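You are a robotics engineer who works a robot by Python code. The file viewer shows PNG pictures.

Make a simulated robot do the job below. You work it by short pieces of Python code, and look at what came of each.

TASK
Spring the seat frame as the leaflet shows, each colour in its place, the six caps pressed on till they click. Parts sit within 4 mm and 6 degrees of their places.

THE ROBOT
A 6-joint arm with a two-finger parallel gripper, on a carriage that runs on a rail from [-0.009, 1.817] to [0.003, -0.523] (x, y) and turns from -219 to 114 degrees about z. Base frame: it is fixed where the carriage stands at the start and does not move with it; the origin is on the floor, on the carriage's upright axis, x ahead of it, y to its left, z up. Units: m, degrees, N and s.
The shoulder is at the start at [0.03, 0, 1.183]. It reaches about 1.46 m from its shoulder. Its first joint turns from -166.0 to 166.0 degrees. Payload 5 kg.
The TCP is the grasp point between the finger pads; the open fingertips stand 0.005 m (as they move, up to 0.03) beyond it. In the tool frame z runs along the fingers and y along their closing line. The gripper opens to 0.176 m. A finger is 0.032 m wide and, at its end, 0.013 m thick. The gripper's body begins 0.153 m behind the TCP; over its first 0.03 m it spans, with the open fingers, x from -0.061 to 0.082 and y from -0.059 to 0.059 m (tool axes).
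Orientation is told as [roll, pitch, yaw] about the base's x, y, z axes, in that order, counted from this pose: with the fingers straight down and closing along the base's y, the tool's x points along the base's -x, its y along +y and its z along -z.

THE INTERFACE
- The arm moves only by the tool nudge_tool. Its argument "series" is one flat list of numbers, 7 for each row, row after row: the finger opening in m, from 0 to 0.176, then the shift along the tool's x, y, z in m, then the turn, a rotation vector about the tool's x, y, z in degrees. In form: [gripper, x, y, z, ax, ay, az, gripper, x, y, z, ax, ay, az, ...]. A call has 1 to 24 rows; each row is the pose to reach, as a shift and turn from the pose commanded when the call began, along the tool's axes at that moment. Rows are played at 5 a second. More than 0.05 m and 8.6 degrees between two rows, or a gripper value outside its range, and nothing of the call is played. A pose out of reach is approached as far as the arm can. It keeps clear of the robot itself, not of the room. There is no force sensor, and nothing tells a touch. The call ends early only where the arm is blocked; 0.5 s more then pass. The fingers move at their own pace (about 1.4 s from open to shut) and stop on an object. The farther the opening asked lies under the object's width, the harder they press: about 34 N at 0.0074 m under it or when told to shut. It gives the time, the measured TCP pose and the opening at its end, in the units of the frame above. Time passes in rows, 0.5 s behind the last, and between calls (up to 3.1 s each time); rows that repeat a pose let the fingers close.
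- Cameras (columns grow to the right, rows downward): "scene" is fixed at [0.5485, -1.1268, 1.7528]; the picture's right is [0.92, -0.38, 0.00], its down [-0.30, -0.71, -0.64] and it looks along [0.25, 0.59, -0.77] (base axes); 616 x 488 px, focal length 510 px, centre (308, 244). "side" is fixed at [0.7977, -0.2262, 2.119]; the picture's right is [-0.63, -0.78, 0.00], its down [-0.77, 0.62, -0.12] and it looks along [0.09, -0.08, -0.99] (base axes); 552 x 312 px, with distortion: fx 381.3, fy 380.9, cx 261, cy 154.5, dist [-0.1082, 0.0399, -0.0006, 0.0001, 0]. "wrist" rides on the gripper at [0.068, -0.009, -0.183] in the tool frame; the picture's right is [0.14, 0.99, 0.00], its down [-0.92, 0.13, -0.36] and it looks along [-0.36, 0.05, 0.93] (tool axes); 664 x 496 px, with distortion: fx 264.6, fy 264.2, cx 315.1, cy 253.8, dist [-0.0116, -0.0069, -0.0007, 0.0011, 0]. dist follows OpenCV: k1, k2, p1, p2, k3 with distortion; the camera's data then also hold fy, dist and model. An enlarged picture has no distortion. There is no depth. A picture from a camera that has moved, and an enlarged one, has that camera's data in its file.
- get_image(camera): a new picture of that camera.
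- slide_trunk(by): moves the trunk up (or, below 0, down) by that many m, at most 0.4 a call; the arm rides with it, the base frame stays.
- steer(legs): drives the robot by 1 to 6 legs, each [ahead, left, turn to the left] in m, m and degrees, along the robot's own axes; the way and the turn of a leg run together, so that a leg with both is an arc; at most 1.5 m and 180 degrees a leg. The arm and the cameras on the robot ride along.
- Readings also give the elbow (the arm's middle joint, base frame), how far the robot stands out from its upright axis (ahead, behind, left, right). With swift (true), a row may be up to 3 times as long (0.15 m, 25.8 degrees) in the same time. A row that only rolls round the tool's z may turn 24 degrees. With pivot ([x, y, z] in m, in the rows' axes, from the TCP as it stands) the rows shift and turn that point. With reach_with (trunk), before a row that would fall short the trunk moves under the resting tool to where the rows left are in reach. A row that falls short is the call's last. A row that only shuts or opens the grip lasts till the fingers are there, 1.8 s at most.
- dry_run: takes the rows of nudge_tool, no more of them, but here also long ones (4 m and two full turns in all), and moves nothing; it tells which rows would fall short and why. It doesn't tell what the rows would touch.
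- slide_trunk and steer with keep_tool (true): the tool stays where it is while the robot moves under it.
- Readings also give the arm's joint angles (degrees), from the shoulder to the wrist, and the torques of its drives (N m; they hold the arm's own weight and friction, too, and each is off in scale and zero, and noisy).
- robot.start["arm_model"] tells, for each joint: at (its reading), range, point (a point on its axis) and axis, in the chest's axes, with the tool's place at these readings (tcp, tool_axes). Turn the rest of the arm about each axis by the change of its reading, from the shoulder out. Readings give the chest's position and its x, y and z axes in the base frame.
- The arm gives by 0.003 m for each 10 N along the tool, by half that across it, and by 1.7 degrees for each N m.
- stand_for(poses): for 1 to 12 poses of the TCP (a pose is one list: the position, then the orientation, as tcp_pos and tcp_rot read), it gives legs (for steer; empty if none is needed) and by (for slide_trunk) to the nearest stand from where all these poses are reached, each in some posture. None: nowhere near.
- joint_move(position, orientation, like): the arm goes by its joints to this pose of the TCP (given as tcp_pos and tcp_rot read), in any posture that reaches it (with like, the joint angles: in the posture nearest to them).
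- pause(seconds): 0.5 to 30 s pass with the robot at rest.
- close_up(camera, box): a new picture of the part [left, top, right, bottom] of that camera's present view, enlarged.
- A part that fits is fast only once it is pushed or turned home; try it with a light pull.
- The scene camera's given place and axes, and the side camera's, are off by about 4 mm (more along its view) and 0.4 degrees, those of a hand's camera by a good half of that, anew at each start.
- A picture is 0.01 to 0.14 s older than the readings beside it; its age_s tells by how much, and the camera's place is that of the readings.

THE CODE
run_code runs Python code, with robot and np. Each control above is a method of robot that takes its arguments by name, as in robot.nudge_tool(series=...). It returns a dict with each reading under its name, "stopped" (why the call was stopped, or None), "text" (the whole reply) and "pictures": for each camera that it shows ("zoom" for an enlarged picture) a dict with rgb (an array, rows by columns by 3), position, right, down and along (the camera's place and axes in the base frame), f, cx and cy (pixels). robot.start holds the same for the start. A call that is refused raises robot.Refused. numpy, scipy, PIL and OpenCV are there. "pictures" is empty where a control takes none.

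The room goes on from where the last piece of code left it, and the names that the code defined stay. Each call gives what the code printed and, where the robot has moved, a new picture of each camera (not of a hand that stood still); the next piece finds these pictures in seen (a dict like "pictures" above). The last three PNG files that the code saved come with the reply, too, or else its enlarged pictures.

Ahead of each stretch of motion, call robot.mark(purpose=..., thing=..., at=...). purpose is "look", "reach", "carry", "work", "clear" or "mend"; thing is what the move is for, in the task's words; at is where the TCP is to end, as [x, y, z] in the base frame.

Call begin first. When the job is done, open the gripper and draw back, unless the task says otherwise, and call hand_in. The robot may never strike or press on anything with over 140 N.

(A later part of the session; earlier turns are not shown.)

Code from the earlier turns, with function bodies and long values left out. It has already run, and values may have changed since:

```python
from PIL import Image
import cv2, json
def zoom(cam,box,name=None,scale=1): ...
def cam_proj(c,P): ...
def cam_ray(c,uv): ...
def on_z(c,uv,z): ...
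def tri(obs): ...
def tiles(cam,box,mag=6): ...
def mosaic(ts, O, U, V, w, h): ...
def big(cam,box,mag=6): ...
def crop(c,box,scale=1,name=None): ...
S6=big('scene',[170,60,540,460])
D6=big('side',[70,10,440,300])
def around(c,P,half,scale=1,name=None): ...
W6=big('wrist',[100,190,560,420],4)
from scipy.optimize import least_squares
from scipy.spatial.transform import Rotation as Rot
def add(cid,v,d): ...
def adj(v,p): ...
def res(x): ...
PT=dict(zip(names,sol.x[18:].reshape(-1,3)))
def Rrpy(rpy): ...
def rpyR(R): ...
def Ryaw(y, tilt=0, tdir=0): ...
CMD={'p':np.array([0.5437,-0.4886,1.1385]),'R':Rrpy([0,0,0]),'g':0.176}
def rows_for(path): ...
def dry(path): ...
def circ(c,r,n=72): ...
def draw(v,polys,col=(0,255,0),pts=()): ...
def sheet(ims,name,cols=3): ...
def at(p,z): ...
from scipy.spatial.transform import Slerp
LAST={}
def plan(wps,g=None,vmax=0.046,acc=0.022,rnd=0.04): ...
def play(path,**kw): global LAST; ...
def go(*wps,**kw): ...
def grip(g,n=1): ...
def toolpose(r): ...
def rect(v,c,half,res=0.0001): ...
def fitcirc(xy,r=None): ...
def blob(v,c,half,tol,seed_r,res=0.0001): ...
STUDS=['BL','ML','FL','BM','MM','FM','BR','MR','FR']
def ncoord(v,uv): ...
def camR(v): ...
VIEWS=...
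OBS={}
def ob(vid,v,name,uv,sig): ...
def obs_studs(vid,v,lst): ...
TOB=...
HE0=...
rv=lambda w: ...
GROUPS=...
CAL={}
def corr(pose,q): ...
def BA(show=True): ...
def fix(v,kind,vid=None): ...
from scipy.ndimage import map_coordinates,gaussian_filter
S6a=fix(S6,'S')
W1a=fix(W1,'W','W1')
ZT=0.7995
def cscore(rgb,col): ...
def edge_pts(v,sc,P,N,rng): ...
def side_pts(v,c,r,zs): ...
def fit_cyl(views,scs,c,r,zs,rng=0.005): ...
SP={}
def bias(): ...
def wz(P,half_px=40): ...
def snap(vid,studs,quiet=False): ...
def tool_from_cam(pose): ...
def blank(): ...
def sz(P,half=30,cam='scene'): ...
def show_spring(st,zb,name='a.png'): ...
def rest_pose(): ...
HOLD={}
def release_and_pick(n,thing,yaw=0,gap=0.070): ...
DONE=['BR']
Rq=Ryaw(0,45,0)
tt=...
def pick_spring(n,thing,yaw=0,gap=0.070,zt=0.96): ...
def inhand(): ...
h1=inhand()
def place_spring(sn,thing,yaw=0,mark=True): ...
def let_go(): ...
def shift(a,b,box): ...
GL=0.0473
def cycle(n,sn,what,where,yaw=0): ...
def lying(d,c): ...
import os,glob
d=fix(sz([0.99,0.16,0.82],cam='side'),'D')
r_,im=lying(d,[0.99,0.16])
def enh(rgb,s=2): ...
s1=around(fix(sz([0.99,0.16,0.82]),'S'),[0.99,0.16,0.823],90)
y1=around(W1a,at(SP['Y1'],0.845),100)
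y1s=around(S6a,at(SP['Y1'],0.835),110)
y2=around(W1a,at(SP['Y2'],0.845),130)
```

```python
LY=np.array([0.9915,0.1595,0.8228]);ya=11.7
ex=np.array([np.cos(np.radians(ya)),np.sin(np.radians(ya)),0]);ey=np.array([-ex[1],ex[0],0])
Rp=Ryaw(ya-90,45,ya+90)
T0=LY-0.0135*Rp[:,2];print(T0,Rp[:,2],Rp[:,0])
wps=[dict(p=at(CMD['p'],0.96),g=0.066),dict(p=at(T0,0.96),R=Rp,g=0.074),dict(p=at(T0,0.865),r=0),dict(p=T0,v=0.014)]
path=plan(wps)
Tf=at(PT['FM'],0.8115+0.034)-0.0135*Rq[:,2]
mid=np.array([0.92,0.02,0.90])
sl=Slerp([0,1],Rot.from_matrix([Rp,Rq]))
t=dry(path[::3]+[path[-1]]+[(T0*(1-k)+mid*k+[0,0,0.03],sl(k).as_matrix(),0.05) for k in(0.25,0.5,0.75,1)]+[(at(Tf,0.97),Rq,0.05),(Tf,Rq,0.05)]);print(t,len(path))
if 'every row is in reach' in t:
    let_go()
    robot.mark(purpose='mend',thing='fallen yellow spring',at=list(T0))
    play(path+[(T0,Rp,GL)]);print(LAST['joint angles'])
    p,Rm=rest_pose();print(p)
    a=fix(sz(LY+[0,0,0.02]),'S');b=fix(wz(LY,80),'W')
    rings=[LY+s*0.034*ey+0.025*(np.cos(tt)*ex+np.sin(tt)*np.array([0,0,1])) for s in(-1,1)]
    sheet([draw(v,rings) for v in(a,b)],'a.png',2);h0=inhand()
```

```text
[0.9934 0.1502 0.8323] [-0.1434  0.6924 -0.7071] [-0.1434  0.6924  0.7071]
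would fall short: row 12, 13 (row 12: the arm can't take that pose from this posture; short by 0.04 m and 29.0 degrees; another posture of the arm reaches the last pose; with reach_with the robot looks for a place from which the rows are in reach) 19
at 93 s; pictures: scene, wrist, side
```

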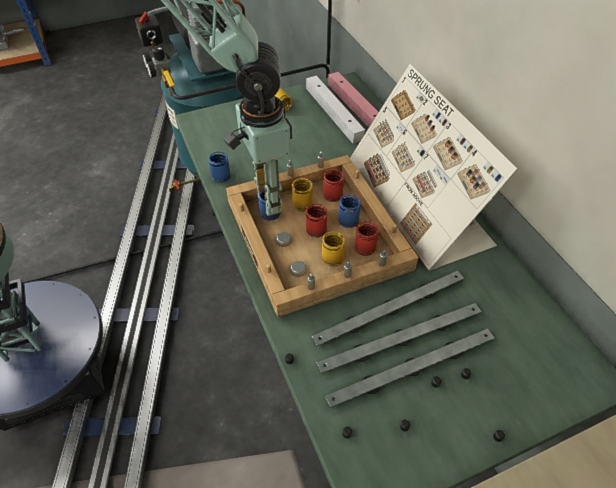

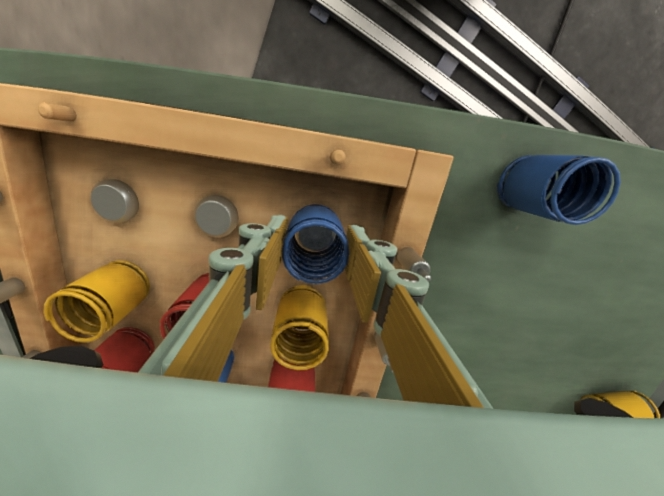

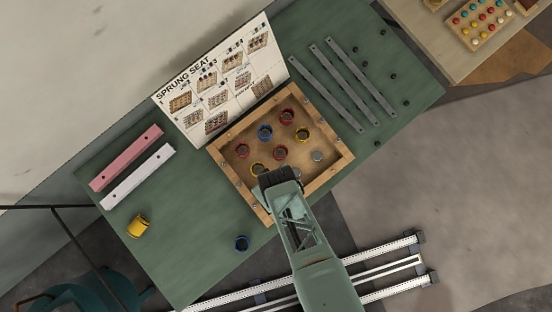

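```python
AM=robot.start['arm_model'];JI=[0,1,3,4,5,6]
A_at=np.array(AM['at']);A_pt=np.array(AM['point']);A_ax=np.array(AM['axis']);A_rng=np.array(AM['range'])
def fk(q,chest):
    R=np.eye(3);t=np.zeros(3)
    for i in JI:
        Ri=rv(A_ax[i]/np.linalg.norm(A_ax[i])*np.radians(q[i]-A_at[i]));ti=A_pt[i]-Ri@A_pt[i]
        t=R@ti+t;R=R@Ri
    return R@np.array(AM['tcp'])+t+chest,R@np.array(AM['tool_axes']).T
def ik(p,R,q0,chest):
    q=np.array(q0,float)
    def f(x):
        q[JI]=x;pp,RR=fk(q,chest);return np.r_[(pp-p)*1000,np.degrees(Rot.from_matrix(RR@R.T).as_rotvec())*3]
    s=least_squares(f,q[JI].copy());q[JI]=s.x;return q.copy(),np.abs(s.fun).max()
def jpath(path,q0=None,chest=None):
    q=np.array(LAST['joint angles'] if q0 is None else q0,float);chest=np.array(LAST['chest position']) if chest is None else chest
    out=[];em=0
    for p,R,g in path:
        q,e=ik(np.array(p),R,q,chest);out.append(q);em=max(em,e)
    return np.array(out),em
def summ(Q): return f"min {np.round(Q.min(0)[JI])} max {np.round(Q.max(0)[JI])} step {np.round(np.abs(np.diff(Q,axis=0)).max(0)[JI])}"
print(fk(LAST['joint angles'],np.array(LAST['chest position']))[0],LAST['tcp_pos'])
save=dict(CMD)
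for opt,Rp_ in [('A',Ryaw(ya-90,45,ya+90)),('B',Ryaw(ya+90,45,ya-90))]:
    CMD.update(save)
    T0_=LY-0.0135*Rp_[:,2]
    p1=plan([dict(p=at(CMD['p'],0.96)),dict(p=at(T0_,0.96),R=Rp_),dict(p=T0_)]);Q1,e=jpath(p1);print(opt,summ(Q1),round(e,1))
    for ph in [-60,0,20,35]:
        CMD.update(p=T0_,R=Rp_)
        Rq_=Ryaw(ph,45,ph);Tf=at(PT['FM'],0.8455)-0.0135*Rq_[:,2]
        p2=plan([dict(p=at(T0_,0.875)),dict(p=[0.90,-0.06,0.965],R=Rq_),dict(p=at(Tf,0.965)),dict(p=Tf)]);Q2,e=jpath(p2,Q1[-1]);print('  ',ph,len(p2),summ(Q2),round(e,1))
CMD.update(save)
```

```text
[ 0.797  -0.2791  0.8785] [0.7979, -0.2787, 0.8785]
A min [  5.  44.  59.  -0.  35. -20.] max [20. 72. 97. 46. 77. 53.] step [2. 3. 4. 5. 7. 7.] 0.0
   -60 24 min [ -10.   43.   60. -125.   34.   50.] max [ 14.  71. 119.  46.  72. 168.] step [ 4.  4.  4. 16.  6. 14.] 0.0
   0 27 min [   2.   41.   60.   25.    4. -176.] max [ 35.  71. 125. 172.  72.  50.] step [ 4.  4.  5. 69.  9. 76.] 0.0
   20 29 min [   4.   42.   60.   34.   16. -160.] max [ 40.  71. 120. 132.  72.  50.] step [ 4.  4.  4. 23.  6. 30.] 0.0
   35 30 min [   4.   44.   60.   37.   26. -151.] max [ 42.  71. 114. 104.  72.  50.] step [ 4.  3.  4. 11.  5. 19.] 0.0
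B min [-24.  44.  64. -49.  35. -54.] max [ 20.  70.  97.   0.  71. -19.] step [4. 3. 3. 5. 3. 5.] 0.0
   -60 34 min [ -24.   43.   64. -125.   35.  -50.] max [ 14.  69. 119. -48.  68. 168.] step [ 4.  4.  3.  5.  2. 10.] 0.0
   0 29 min [ -24.   41.   64. -227.    5.  -51.] max [ 35.  69. 125. -39.  68. 196.] step [ 4.  4.  4. 52.  7. 57.] 0.0
   20 27 min [ -24.   42.   64.  -48.    8. -160.] max [ 40.  69. 120. 131.  68. -32.] step [ 4.  4.  4. 57.  7. 53.] 0.0
   35 27 min [ -24.   44.   64.  -48.   16. -151.] max [ 42.  69. 114. 104.  68. -43.] step [ 4.  3.  4. 26.  6. 23.] 0.0
at 93 s; pictures: none, as the robot has not moved
```

```python
Rp=Ryaw(ya-90,45,ya+90);Rq=Ryaw(30,45,30)
T0=LY-0.010*ey-0.0135*Rp[:,2]
path=plan([dict(p=at(CMD['p'],0.96),g=0.066),dict(p=at(T0,0.96),R=Rp,g=0.074),dict(p=at(T0,0.865),r=0),dict(p=T0,v=0.014)])
let_go()
robot.mark(purpose='mend',thing='fallen yellow spring',at=list(T0))
play(path+[(T0,Rp,GL)]);print(LAST['joint angles'])
p,Rm=rest_pose();print(p)
a=fix(sz(LY+[0,0,0.02]),'S');b=fix(wz(LY,80),'W')
rings=[LY+s*0.034*ey+0.025*(np.cos(tt)*ex+np.sin(tt)*np.array([0,0,1])) for s in(-1,1)]
sheet([draw(v,rings) for v in(a,b)],'a.png',2);h0=inhand()
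```

```text
n=1 t=94.1 tcp=[0.7986, -0.2788, 0.8764] err_mm=[ 0.  -0.2  0. ] rot_err=[-0.3 -0.1 -0. ] gap=0.0661 tq=[7.72, -65.96, 3.58, -13.29, -0.33, 0.2, 0.37]
n=20 t=99.0 tcp=[0.9947, 0.1421, 0.8346] err_mm=[-0.8  1.7  2.3] rot_err=[ 0.15  0.25 -0.09] gap=0.0504 tq=[7.43, -81.28, 3.74, -16.84, 1.37, 1.92, 0.35]
[5.1, 71.8, 0.0, 59.1, 45.6, 72.1, 49.7]
[0.9928 0.1402 0.8342]
at 99 s; pictures: scene, wrist, side, a.png
```

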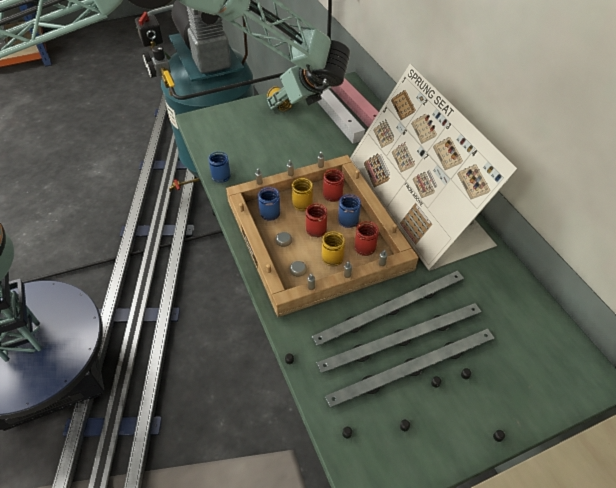

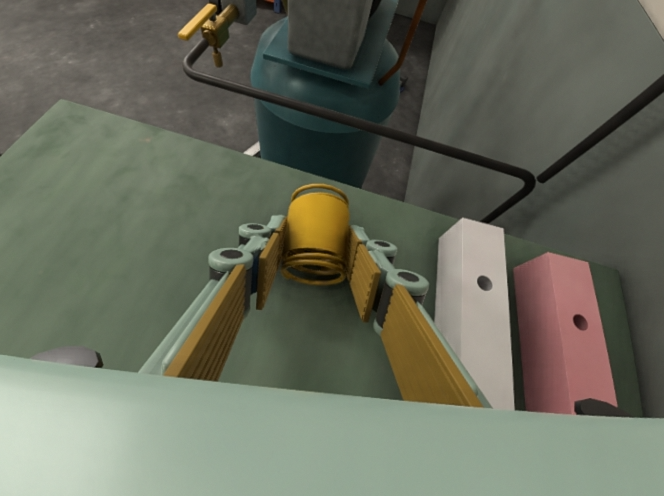

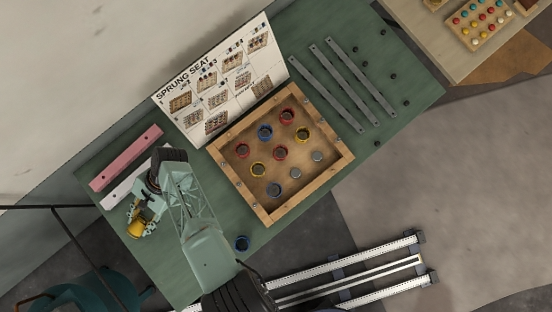

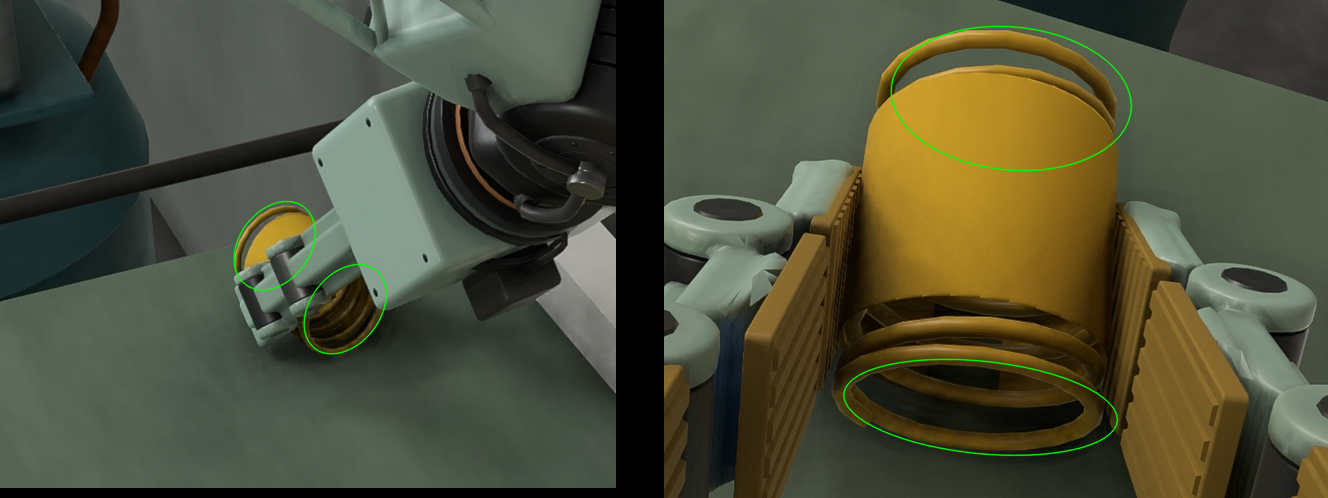

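```python
oc=Rp.T@(LY-np.array([0.994,0.141,0.8343]));oc[1]=0;print(oc,Rq@(Rp.T@(-ey)))
Tf=at(PT['FM'],0.8115+0.034)-Rq@oc
robot.mark(purpose='carry',thing='yellow spring to the front middle stud',at=list(Tf))
Rm_=Slerp([0,1],Rot.from_matrix([Rp,Rq]))(0.8).as_matrix()
path=plan([dict(p=at(T0,0.868),v=0.02,r=0.02),dict(p=[0.885,-0.06,0.955],R=Rm_,v=0.04)],acc=0.014);print(len(path),summ(jpath(path)[0]))
play(path);print(LAST['joint angles'])
h1=inhand();sheet([h0,h1],'a.png',2)
```

```text
[0.005  0.     0.0213] [ 0. -0.  1.]
20 min [  5.  42.  59.  36.  24. -99.] max [ 13.  71. 111.  84.  73.  50.] step [ 1.  2.  4. 10.  4. 16.]
n=20 t=103.5 tcp=[0.8844, -0.0598, 0.9542] err_mm=[-0.6  0.2 -0.8] rot_err=[ 0.07  0.29 -0.09] gap=0.0504 tq=[7.2, -60.92, 3.62, -12.71, 1.07, 1.45, 0.02]
[13.1, 42.4, 0.0, 110.9, 83.7, 24.2, -98.4]
at 103 s; pictures: scene, wrist, side, a.png
```

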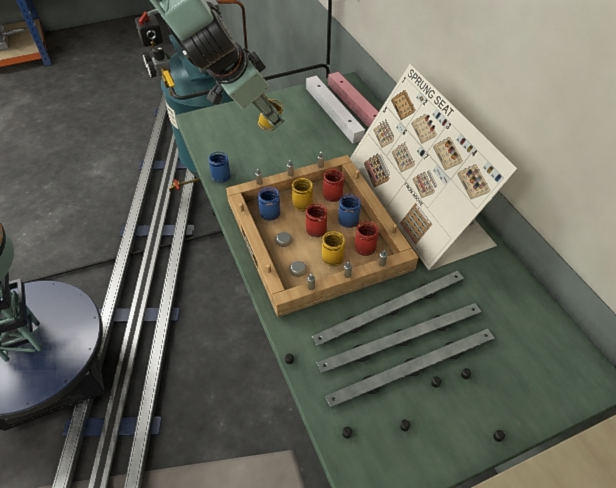

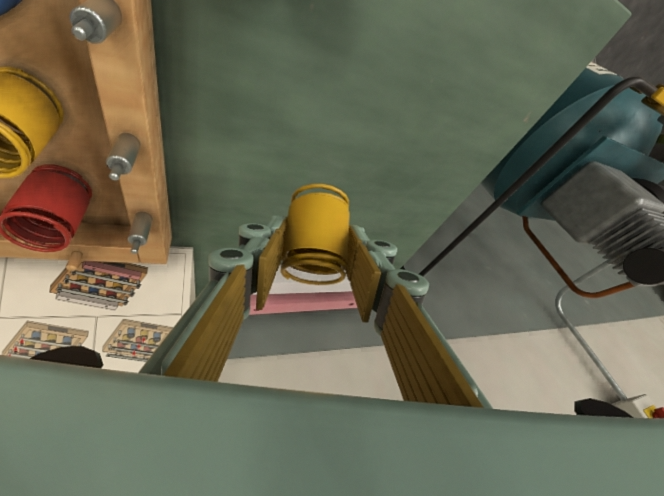

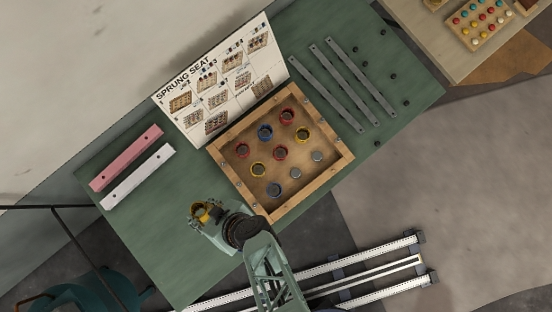

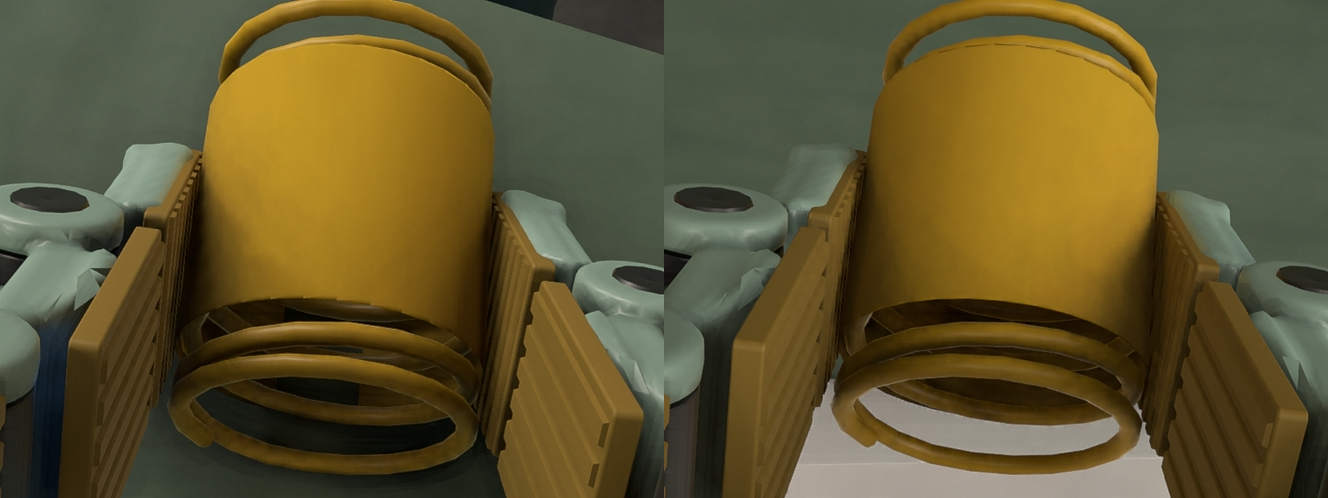

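```python
hv=Tf+[0,0,0.026]
path=plan([dict(p=[0.85,-0.13,0.975],r=0.05),dict(p=at(hv,0.975),R=Rq,r=0.03),dict(p=hv,v=0.022)],acc=0.016);print(len(path),summ(jpath(path)[0]))
play(path)
p,Rm=rest_pose();print(p,hv)
vid='W20';snap(vid,['FM','FR'])
a=fix(sz(at(PT['FM'],0.85)),'S');b=fix(wz(at(PT['FM'],0.85),85),'W')
st=PT['FM'];zb=0.8115+0.026
sheet([draw(v,[circ(at(st,zb+0.002),0.025),circ(at(st,zb+0.066),0.025),circ(st,0.0153)]) for v in(a,b)],'a.png',2)
```

```text
14 min [  14.   40.  108.   79.   24. -150.] max [ 42.  52. 113.  87.  43. -99.] step [4. 2. 2. 3. 3. 9.]
n=14 t=106.7 tcp=[0.7905, -0.3775, 0.8907] err_mm=[1.1 1.9 0.6] rot_err=[0.15 0.31 0.08] gap=0.0504 tq=[7.93, -67.28, 3.67, -10.5, 0.84, 2.48, 0.18]
[ 0.7911 -0.3785  0.891 ] [ 0.7894 -0.3794  0.8901]
studs 0
at 107 s; pictures: scene, wrist, side, a.png
```

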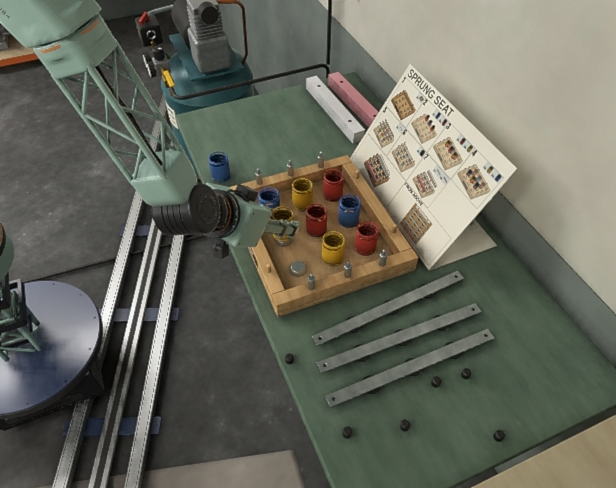

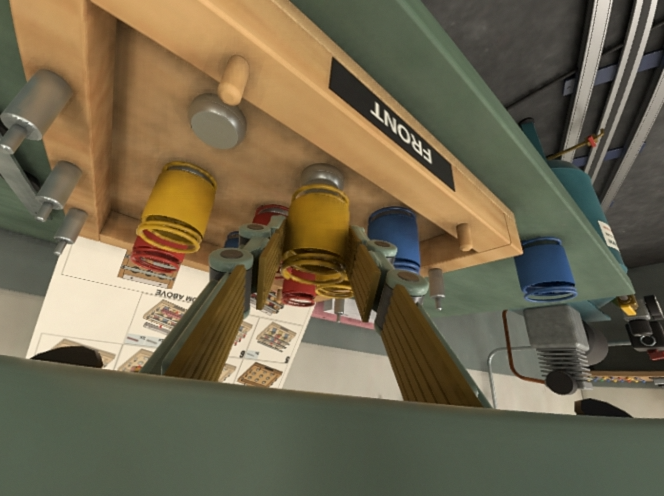

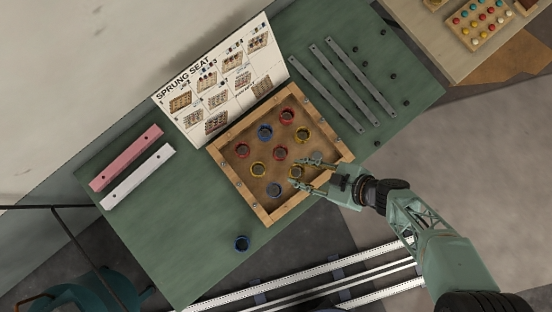

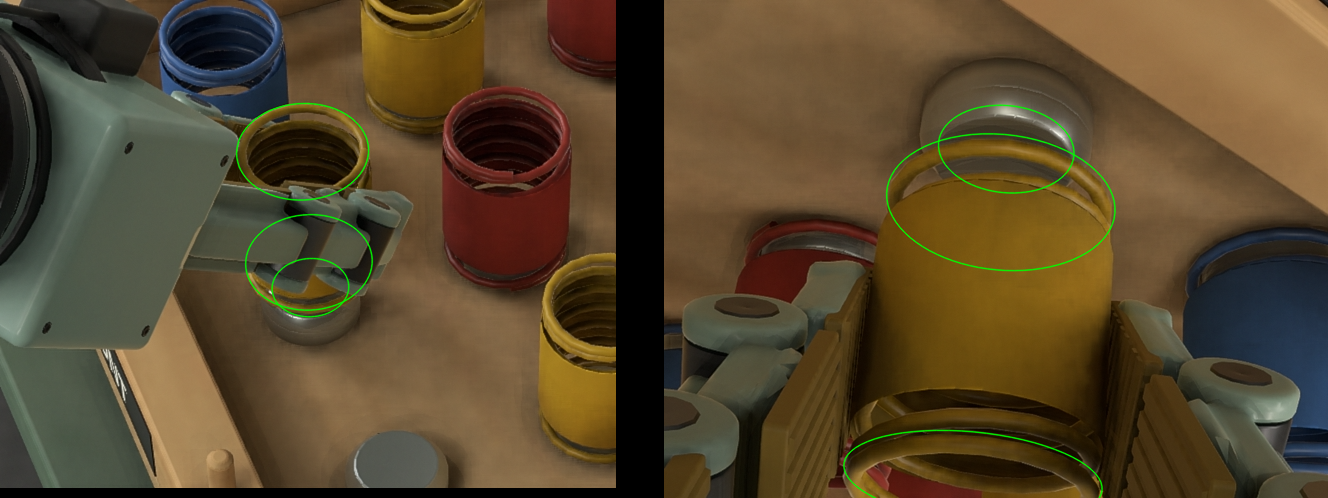

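```python
VIEWS.pop('W20',None)
go(dict(p=Tf+[-0.0005,-0.0003,-0.0005],v=0.01))
p,Rm=rest_pose();print(p,Tf)
a=fix(sz(at(PT['FM'],0.85)),'S');b=fix(wz(at(PT['FM'],0.84),85),'W')
zb=0.8115
sheet([draw(v,[circ(at(st,zb+0.002),0.025),circ(at(st,zb+0.066),0.025)]) for v in(a,b)],'a.png',2);DONE.append('FM')
```

```text
n=3 t=108.1 tcp=[0.7902, -0.3794, 0.8653] err_mm=[1.3 0.3 1.7] rot_err=[-0.06 -0.04  0.13] gap=0.0504 tq=[8.74, -62.85, 3.7, -7.83, 0.26, 1.41, 0.31]
[ 0.7909 -0.3803  0.8651] [ 0.7894 -0.3794  0.8641]
at 108 s; pictures: scene, wrist, side, a.png
```

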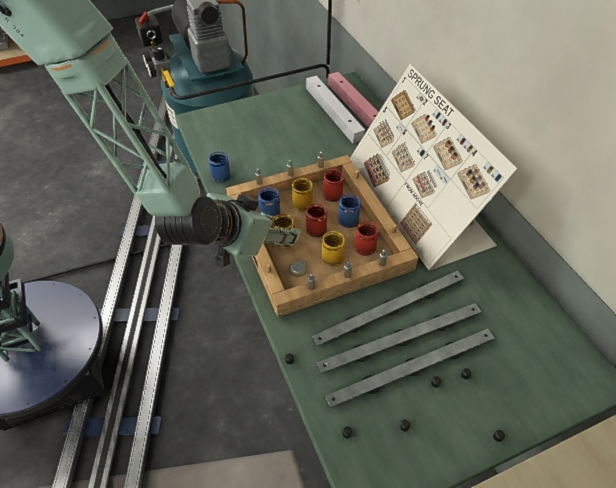

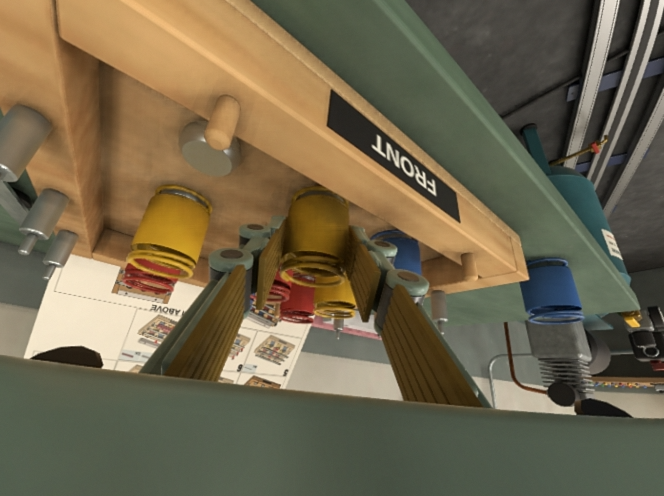

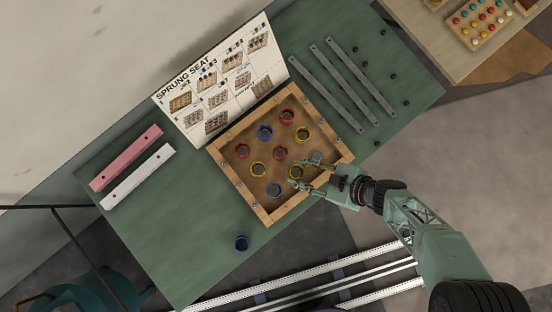

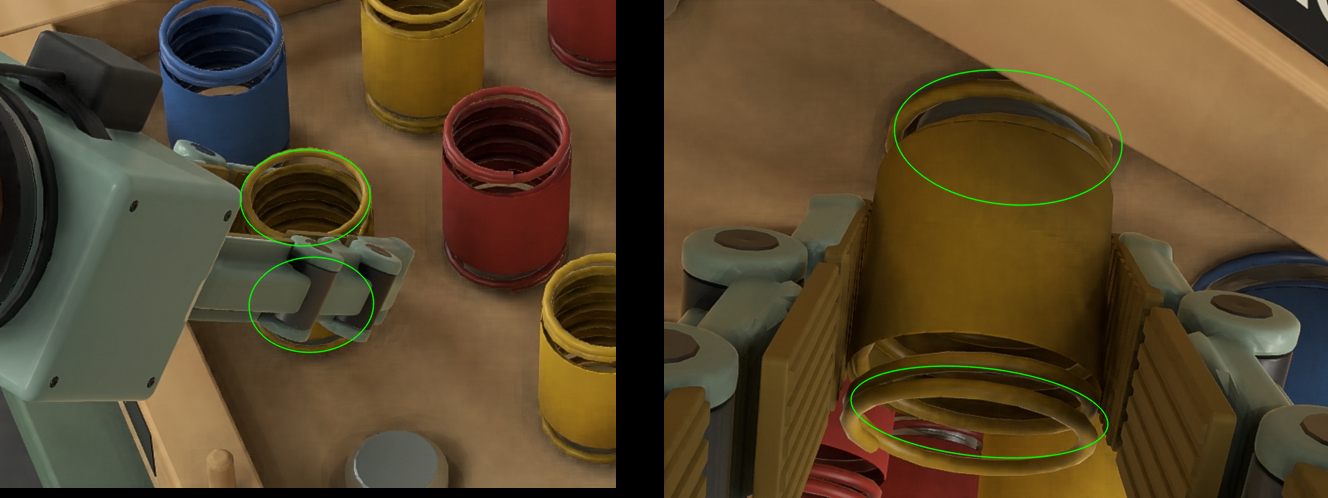

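```python
a,b=cycle('B3','FR','blue','front right',0);print(LAST['joint angles'])
```

```text
n=1 t=108.8 tcp=[0.7896, -0.3792, 0.8631] err_mm=[ 0.7  0.5 -0.5] rot_err=[-0.01 -0.12  0.13] gap=0.0661 tq=[7.32, -67.2, 3.35, -8.8, 0.39, 2.3, 0.27]
n=15 t=113.2 tcp=[0.7279, -0.0837, 0.8653] err_mm=[0.5 1.3 0.3] rot_err=[0.1 0.  0. ] gap=0.0494 tq=[7.97, -59.11, 3.84, -9.55, -0.15, 0.11, 0.27]
rest [ 0.7277 -0.0845  0.8662] spring foot in tool [ 0.0003 -0.0006  0.0655]
n=18 t=117.1 tcp=[0.7972, -0.4698, 0.8796] err_mm=[-0.4 -1.1  2.3] rot_err=[ 0.1  0.1 -0. ] gap=0.0494 tq=[7.37, -67.1, 3.88, -12.96, -0.45, 0.21, 0.28]
rest [ 0.7996 -0.4686  0.8782] want [ 0.7976 -0.4687  0.8773]
studs 0
[31.4, 53.9, 0.0, 83.9, 0.1, 42.4, -31.4]
at 117 s; pictures: scene, wrist, side, a.png
```

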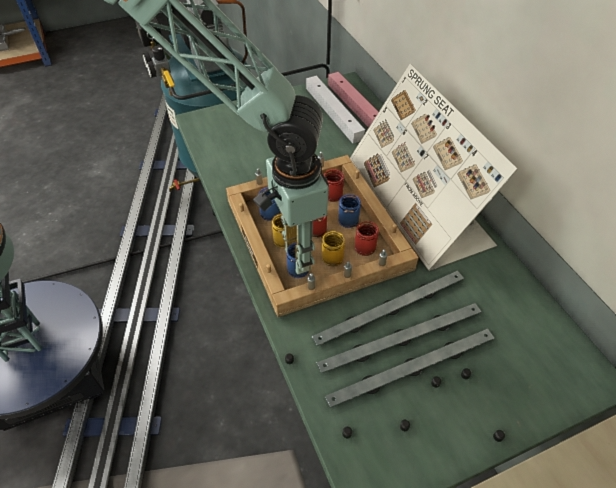

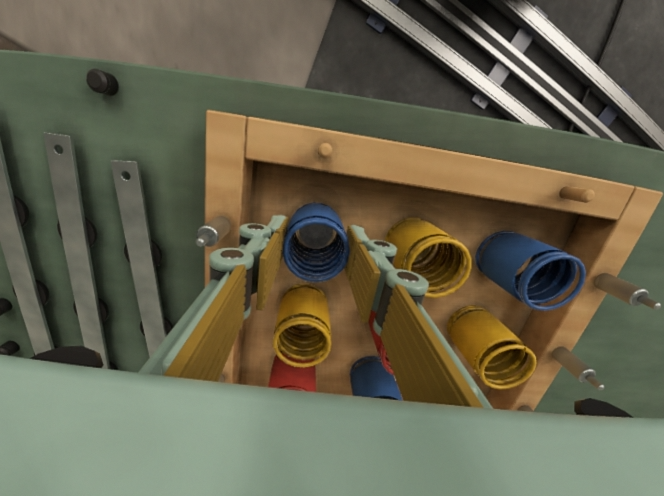

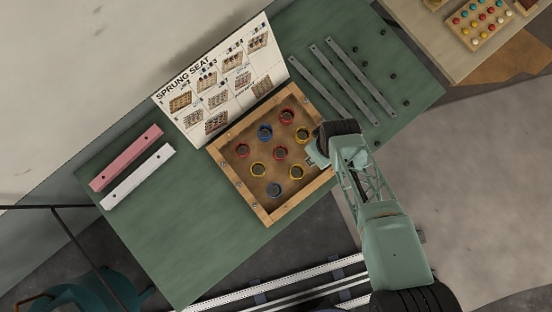

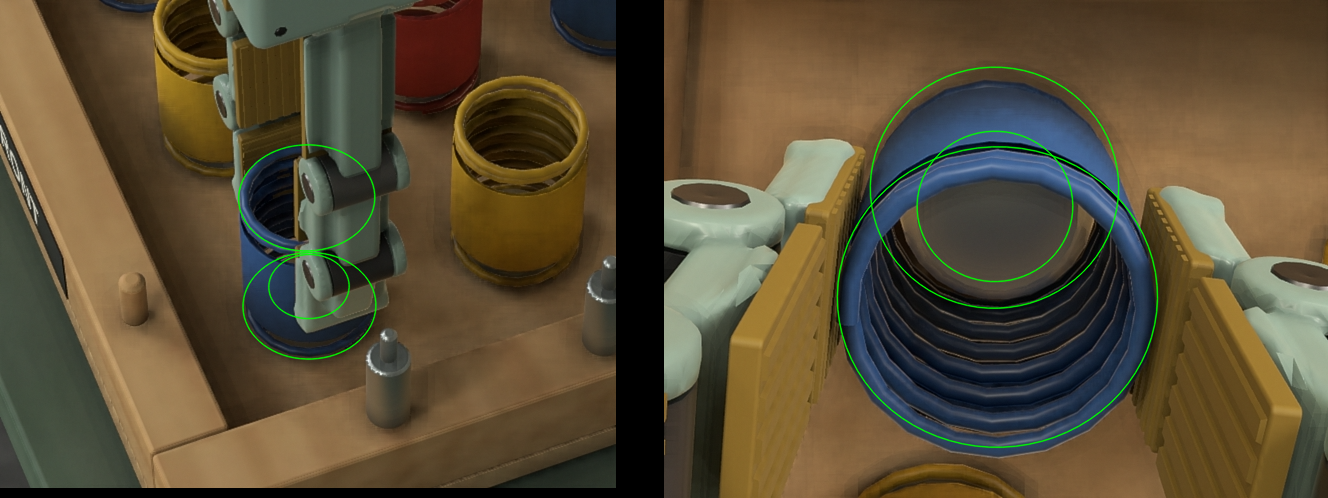

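```python
def radial(v,c,r0,r1,sign,ang=None,res=0.00005,chan=None):
    """circle edge on plane z=c[2]; sign=+1 brighter outside"""
    th=np.radians(np.arange(0,360,5.) if ang is None else ang);rr=np.arange(r0,r1,res)
    P=np.stack([c[0]+np.cos(th)[:,None]*rr,c[1]+np.sin(th)[:,None]*rr,np.full((len(th),len(rr)),c[2])],-1)
    uv=cam_proj(v,P.reshape(-1,3))-0.5
    g=v['rgb'].astype(np.float32).mean(2) if chan is None else chan
    s=map_coordinates(g,[uv[:,1],uv[:,0]],order=3,mode='nearest').reshape(len(th),-1)
    dg=gaussian_filter(s,(0,3),order=(0,1))*sign
    k=dg.argmax(1);return P[np.arange(len(th)),k,:2],dg.max(1)
def hole(v,c,r,tol=0.003,ang=None):
    c=np.array(c,float)
    # coarse: darkest disc
    im,P=rect(v,c,r+tol+0.002,0.0001);g=im.astype(np.float32).mean(2);n=int(r/0.0001)
    yy,xx=np.mgrid[-n-15:n+16,-n-15:n+16];rad=np.hypot(xx,yy)
    k=(rad>n+3)*(rad<n+15)/((rad>n+3)*(rad<n+15)).sum()-1.0*(rad<n-3)/(rad<n-3).sum()
    m=cv2.matchTemplate(g,k.astype(np.float32),cv2.TM_CCORR);j,i=np.unravel_index(m.argmax(),m.shape);c[:2]=P[j+n+15,i+n+15,:2]
    for it in range(2):
        xy,st=radial(v,c,r-0.0012,r+0.0012,1,ang);q,e=fitcirc(xy);c[:2]=q[:2]
    return c,q[2],e
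import re
src=open('/dev/null').read()
S6a=fix(S6,'S');D6a=fix(D6,'D')
wz.t=None
for n in ['s1n','s1f','s2n','s2f','s3n','s3f','kL','kR','wL']:
    r=0.0045 if n[0]=='s' else 0.006
    for vid,v in [('S',S6a),('D',D6a),('W0',fix(W6,'W','W0'))]:
        if (vid,n) not in OBS or (vid,n)==('S','kR'): continue
        c,rr,e=hole(v,PT[n],r);print(n,vid,np.round((c-PT[n])*1000,2)[:2],round(rr*1000,2),round(e*1000,2),end=' | ')
        ob(vid,v,n,cam_proj(v,c)[0],0.0002/np.linalg.norm(c-v['position']))
    print()
blank()
```

```text
s1n S [-0.05 -0.33] 4.1 0.04 | s1n D [-0.41  0.17] 4.06 0.05 | s1n W0 [ 0.07 -0.  ] 3.94 0.07 | 
s1f S [-0.3  -0.27] 3.99 0.05 | s1f D [-0.51  0.15] 4.04 0.07 | 
s2n S [-0.13 -0.25] 4.09 0.03 | s2n D [-0.47  0.18] 4.08 0.04 | s2n W0 [-0.04  0.08] 3.95 0.08 | 
s2f S [-0.32 -0.15] 4.05 0.08 | s2f D [-0.52  0.34] 4.01 0.05 | 
s3n S [-0.2  -0.16] 4.09 0.06 | s3n D [-0.49  0.31] 4.07 0.07 | 
s3f S [-0.27 -0.24] 4.04 0.07 | s3f D [-0.54  0.15] 4.01 0.09 | 
kL S [-0.03 -0.37] 5.97 0.07 | kL D [-0.31 -0.04] 6.09 0.04 | 
kR D [-0.25  0.26] 6.1 0.04 | 
wL S [-0.15 -0.36] 5.97 0.08 | wL D [-0.31 -0.01] 6.11 0.04 |
at 117 s; pictures: z.png
```

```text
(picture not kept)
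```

```python
def BA(show=True):
    vids=[v for v in VIEWS if sum(k[0]==v for k in OBS)>=2]
    nms=sorted({n for (v,n) in OBS if sum(k[1]==n and k[0] in vids for k in OBS)>1})
    ol=[(vids.index(v),nms.index(n),o[0],o[1]) for (v,n),o in OBS.items() if n in nms and v in vids]
    vi=np.array([o[0] for o in ol]);pi=np.array([o[1] for o in ol]);nn=np.array([o[2] for o in ol]);sg=np.array([o[3] for o in ol])
    nv=len(vids)
    def poses(x):
        he=x[:6];out=[]
        for i,v in enumerate(vids):
            q=x[8+6*i:14+6*i]
            out.append(corr(VIEWS[v],q) if v in('S','D') else corr(corr(VIEWS[v],q),he))
        return out
    def f(x):
        P=x[8+6*nv:].reshape(-1,3);ps=poses(x)
        C=np.array([p[0] for p in ps])[vi];Rm=np.array([p[1] for p in ps])[vi]
        d=np.einsum('nij,ni->nj',Rm,P[pi]-C)
        r=[((d[:,:2]/d[:,2:]-nn)/sg[:,None]).ravel(),x[:3]/0.0025,x[3:6]/np.radians(0.25)]
        for i,v in enumerate(vids):
            q=x[8+6*i:14+6*i]
            r+=[q[:3]/np.array([0.004,0.004,0.006]),q[3:]/np.radians(0.35)] if v in('S','D') else [q[:3]/0.0007,q[3:]/np.radians(0.09)]
        hp,hR=corr(HE0,x[:6])
        for n,g,sx,sy,k in TOB:
            d=hR.T@(np.array([sx*x[6],sy*g/2,x[7]])-hp);r.append((d[:2]/d[2]-n)/(0.0003/0.22))
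        for grp in GROUPS:
            z=P[[nms.index(n) for n in grp if n in nms],2];r.append((z-z.mean())/0.0001)
        return np.concatenate(r)
    x0=np.concatenate([CAL['he'],[0.015,0.029],CAL['S'],CAL['D'],np.zeros(6*nv-12)]+[PT[n] for n in nms])
    s=least_squares(f,x0,loss='soft_l1',x_scale=0.001,max_nfev=40);x=s.x
    for n,p in zip(nms,x[8+6*nv:].reshape(-1,3)): PT[n]=p
    CAL.update(he=x[:6],S=x[8:14],D=x[14:20],poses=dict(zip(vids,poses(x))))
    if show:
        print('he',x[:3]*1000,np.degrees(x[3:6]),'w,zt',x[6:8],'rms',np.std(s.fun))
        for i,v in enumerate(vids):
            q=x[8+6*i:14+6*i];rr=s.fun[:2*len(vi)].reshape(-1,2)[vi==i]
            print(v,np.round(q[:3]*1000,1),np.round(np.degrees(q[3:]),2),'rms',np.round(rr.std(),2),len(rr))
    return s
s=BA()
LOC={r+c:np.array([x,y]) for r,x in zip('FMB',(-0.085,0,0.085)) for c,y in zip('LMR',(0.095,0,-0.095))}
def rot2(a): return np.array([[np.cos(a),-np.sin(a)],[np.sin(a),np.cos(a)]])
fr=least_squares(lambda q:np.concatenate([q[3]*rot2(q[2])@LOC[n]+q[:2]-PT[n][:2] for n in STUDS]),[0.88,-0.37,0,1],x_scale=0.001)
print(fr.x,np.degrees(fr.x[2]),np.abs(fr.fun).max(),PT['MM'][2])
FR0=fr.x[:3].copy()
for n in ['pFL','pML','pBL','pFR','pMR','pBR','dFL','dFR','dBL','dBR','cFL','cBR']: print(n,rot2(-FR0[2])@(PT[n][:2]-FR0[:2]),PT[n][2])
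for k in '123':
    a_,b_=PT[f's{k}n'],PT[f's{k}f'];print(k,a_,b_,np.linalg.norm(b_-a_),np.degrees(np.arctan2(*(b_-a_)[1::-1])))
print(PT['bFR'],PT['w4b'],PT['kL'],PT['c1'])
```

```text
he [-1.9305 -1.0131 -1.2247] [ 0.0431  0.2512 -0.0428] w,zt [0.0154 0.029 ] rms 0.45106098862277233
S [-1.3  0.7  2.8] [0.01 0.07 0.16] rms 0.32 46
D [0.  3.  0.3] [ 0.16 -0.18 -0.11] rms 0.42 45
W0 [ 0.1  0.2 -0.5] [-0.12 -0.06 -0.06] rms 0.6 22
W1 [ 0.   0.9 -0.3] [ 0.04  0.03 -0.02] rms 0.31 8
W2 [-0.4 -0.1 -0.5] [ 0.03  0.03 -0.01] rms 0.36 4
W3 [0.1 0.1 1.2] [-0.07  0.01  0.01] rms 0.65 5
W4 [-0.1  0.1  0.1] [-0.01  0.    0.  ] rms 0.22 3
W5 [ 0.5  0.5 -1. ] [ 0.01  0.02 -0.04] rms 0.79 3
W6 [ 0.1 -0.4  0.2] [0.01 0.03 0.02] rms 0.24 3
W7 [-0.2 -0.5 -0.1] [ 0.03 -0.01 -0.03] rms 0.26 3
W8 [-0.1 -0.   0.2] [ 0.   -0.04  0.28] rms 0.28 3
W9 [ 0.5 -0.7  0.2] [0.05 0.01 0.01] rms 0.42 3
W10 [-0.1  0.1  0.2] [-0.01 -0.01  0.02] rms 0.23 3
W11 [-0.4  0.   0.3] [-0.01  0.   -0.01] rms 0.18 2
[ 0.8847 -0.3749 -0.0139  1.0001] -0.7958585164059742 5.5640040010906944e-05 0.8241987587095033
pFL [-0.0854  0.1748] 0.8934850812637688
pML [-0.0007  0.1748] 0.8934867584302424
pBL [0.084  0.1749] 0.8934875422466506
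pFR [-0.0853 -0.1747] 0.8934873973904613
pMR [-0.0004 -0.1749] 0.8934839521842864
pBR [ 0.0847 -0.1749] 0.8934833307551661
dFL [-0.1555  0.1003] 0.8671143104866279
dFR [-0.1553 -0.0993] 0.8671156702090429
dBL [0.1543 0.1005] 0.867117350675437
dBR [ 0.1543 -0.0991] 0.8671164248497345
cFL [-0.1698  0.1893] 0.8458975189861302
cBR [ 0.1688 -0.1895] 0.8462897564885477
1 [ 0.7736 -0.6499  0.8102] [ 1.1227 -0.6246  0.8102] 0.3500126102024551 4.134732925580635
2 [ 0.758  -0.7094  0.8102] [ 1.108  -0.7136  0.8102] 0.3500793328685797 -0.6884298184606635
3 [ 0.7451 -0.7798  0.8102] [ 1.0951 -0.7778  0.8102] 0.35000993923925355 0.3272828576271476
[ 0.713  -0.5617  0.7995] [ 1.1124 -0.0978  0.7982] [1.1989 0.1511 0.8349] [ 0.6991 -0.6653  0.8146]
at 117 s; pictures: none, as the robot has not moved
```

```python
def FP(x,y,z): return np.array([*(rot2(FR0[2])@[x,y]+FR0[:2]),z])
ROWX=dict(F=-0.085,M=0,B=0.085)
PIN={r+s_:FP(x,y,0.8945) for r,x in ROWX.items() for s_,y in(('L',0.175),('R',-0.175))}
def strap(k):
    a_,b_=PT[f's{k}n'],PT[f's{k}f'];u=(b_-a_)/np.linalg.norm(b_-a_)
    return (a_+b_)/2-0.0475*u,np.degrees(np.arctan2(u[1],u[0]))
let_go()
g1_,y1_=strap(1)
robot.mark(purpose='reach',thing='first strap',at=list(at(g1_,0.832)))
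go(at(CMD['p'],0.955))
def steer(left):
    global LAST
    b0=np.array(LAST['robot x, y, heading']);c0=np.array(LAST['chest position'])
    r=robot.steer(legs=[[0,left,0]]);LAST=r;print(r['text'])
    b1=np.array(r['robot x, y, heading']);print('base moved',b1-b0,np.array(r['chest position'])-c0)
    Rz=rv([0,0,np.radians(b1[2]-b0[2])])
    CMD['p']=Rz@(CMD['p']-[b0[0],b0[1],0])+[b1[0],b1[1],0];CMD['R']=Rz@CMD['R']
    print('cmd',CMD['p'],'reading',r['tcp_pos'])
steer(-0.17)
```

```text
n=1 t=117.9 tcp=[0.798, -0.4688, 0.8757] err_mm=[ 0.4 -0.1 -1.6] rot_err=[ 0.1  0.1 -0. ] gap=0.0654 tq=[8.07, -72.69, 3.91, -15.37, -0.23, 0.14, 0.26]
n=4 t=119.3 tcp=[0.7966, -0.4683, 0.9558] err_mm=[-1.   0.4  0.8] rot_err=[0. 0. 0.] gap=0.0654 tq=[7.93, -71.14, 3.85, -17.49, -0.34, 0.16, 0.31]
time_s: 121.0
tcp_pos: [0.7971, -0.6406, 0.9552]
tcp_rot: [0.1, 0.1, -0.1]
finger_gap: 0.0654
joint angles: [31.4, 49.3, 0.0, 83.1, 0.1, 47.7, -31.4]
joint torques: [7.11, -71.23, 3.32, -17.01, -0.37, 0.12, 0.28]
elbow: [0.474, -0.4414, 1.5745]
trunk travel left (down, up): [-0.15, 0.2]
robot x, y, heading: [-0.0047, -0.1701, -0.1]
stands out: [1.145, 0.247, 2.073, 0.629]
chest position: [0.0007, -0.1702, 1.1836]
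chest axes: [[1.0, -0.0023, 0.0], [0.0023, 1.0, 0.0], [0.0, 0.0, 1.0]]
base moved [-0.0046 -0.1673 -0.1   ] [ 0.0005 -0.1697 -0.0001]
cmd [ 0.7922 -0.6374  0.955 ] reading [0.7971, -0.6406, 0.9552]
at 121 s; pictures: scene, wrist, side
```

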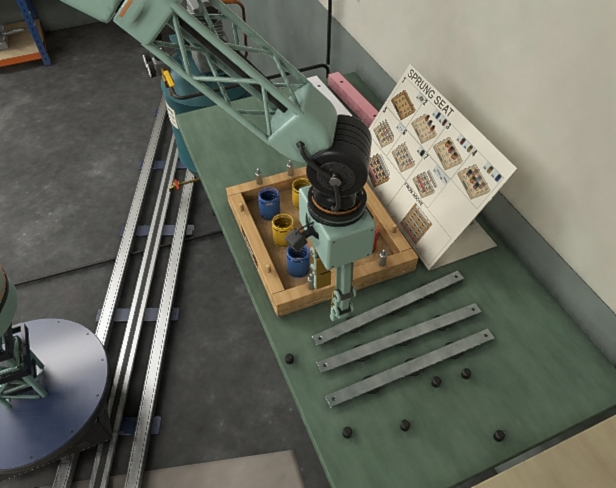

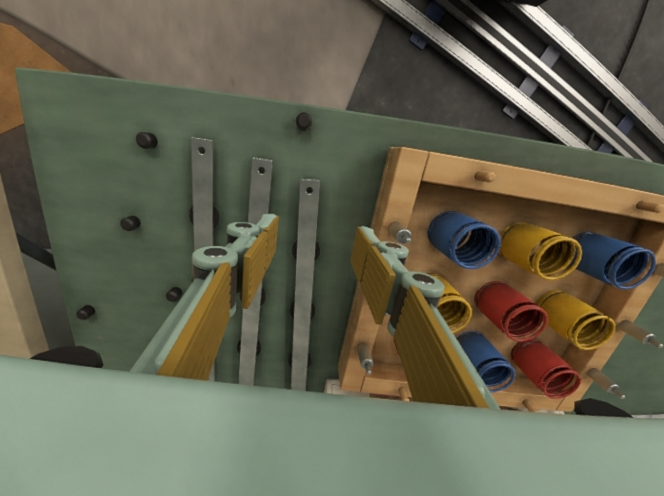

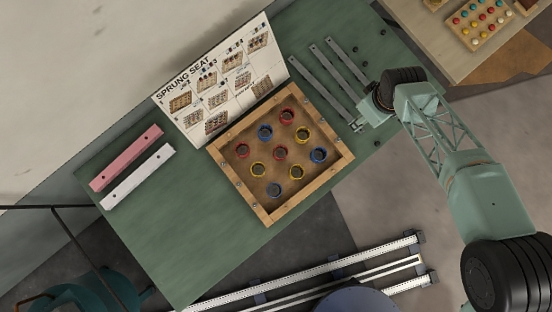

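```python
def locate(items,prior=(0.0012,0.12)):
    """items: (zoom, world pt, uv, sigma_m). returns corrected camera pose"""
    z0=items[0][0];base=corr((z0['position'],camR(z0)),CAL['he'])
    N=np.array([ncoord(z,uv) for z,P,uv,sg in items]);Pw=np.array([i[1] for i in items]);sg=np.array([i[3] for i in items])
    def f(q):
        p,R=corr(base,q);d=(Pw-p)@R
        return np.r_[((d[:,:2]/d[:,2:]-N)*(np.linalg.norm(d,axis=1)/sg)[:,None]).ravel(),q[:3]/prior[0],q[3:]/np.radians(prior[1])]
    s=least_squares(f,np.zeros(6),loss='soft_l1',x_scale=0.001)
    print('loc corr',np.round(s.x[:3]*1000,1),np.round(np.degrees(s.x[3:]),2),'res',np.round(s.fun[:-6],1))
    return corr(base,s.x)
def withpose(z,pose):
    o=dict(z);o['position']=pose[0];o['right'],o['down'],o['along']=pose[1].T;return o
def hole_item(P,r=0.004):
    z=wz(P)
    if z is None: return []
    zf=fix(z,'W');c,rr,e=hole(zf,P,r,0.004)
    if abs(rr-r)>0.0003 or e>0.00012: print('bad hole',rr,e);return []
    return [(z,P,cam_proj(zf,c)[0],0.00015)]
rest_pose()
pose=locate(sum([hole_item(PT[n]) for n in['s1n','s2n','s3n']],[]))
p,R=tool_from_cam(pose);print(p,rpyR(R))
CMD['p']=np.array([0.7979,-0.639,0.955]);CMD['R']=Ryaw(0)
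d=fix(big('side',[200,80,360,230],6),'D')
d2=around(d,FP(0,0,0.86),(400,400),1.3)
Image.fromarray(draw(d2,[circ(at(PT[n],0.8775),0.025) for n in STUDS]+[circ(PIN[n],0.003) for n in PIN]+[circ(at(PIN[n],0.879),0.008) for n in PIN])).save('a.png')
```

```text
loc corr [0.5 0.6 0.5] [-0.05  0.06 -0.02] res [ 0.2 -0.  -0.4 -0.1  0.2  0.2]
[ 0.7972 -0.6399  0.9555] [ 0.161  -0.0973 -0.2039]
at 121 s; pictures: a.png
```

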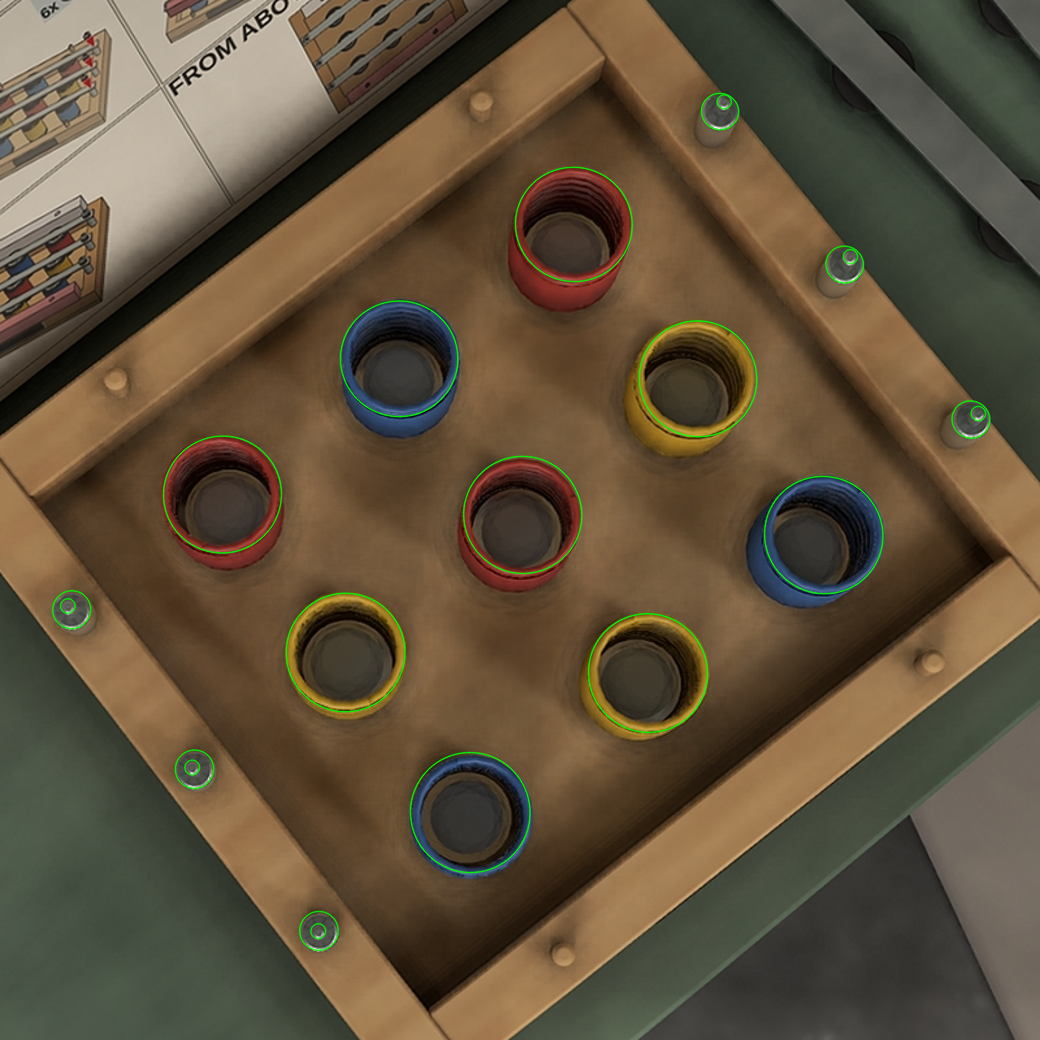

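```python
g1_,y1_=strap(1)
T=at(g1_,0.832);R=Ryaw(y1_)
path=plan([dict(p=at(T,0.89),R=R,g=0.044,r=0.04),dict(p=at(T,0.855),r=0),dict(p=T,v=0.012)])
play(path+[(T,R,0.019)])
rest_pose()
pose=locate(sum([hole_item(PT[n]) for n in['s2n','s3n']],[]))
p,R_=tool_from_cam(pose);print(p,rpyR(R_),T,y1_)
zc=robot.close_up(camera='wrist',box=[245,185,385,290])['pictures']['zoom']
zh=wz(PT['s1n'])
sheet([zc['rgb'],zh['rgb'],sz(at(T,0.82))['rgb']],'a.png',3)
```

```text
n=9 t=124.2 tcp=[0.8994, -0.6434, 0.8315] err_mm=[-1.3 -2.7 -0.5] rot_err=[ 0.19  0.11 -0.43] gap=0.0242 tq=[7.12, -79.38, 3.36, -18.12, -0.39, 0.28, 0.3]
Traceback (most recent call last):
  File "code51", line 7, in <module>
    pose=locate(sum([hole_item(PT[n]) for n in['s2n','s3n']],[]))
  File "code50", line 4, in locate
    z0=items[0][0];base=corr((z0['position'],camR(z0)),CAL['he'])
       ~~~~~^^^
IndexError: list index out of range
at 124 s; pictures: scene, wrist, side
```

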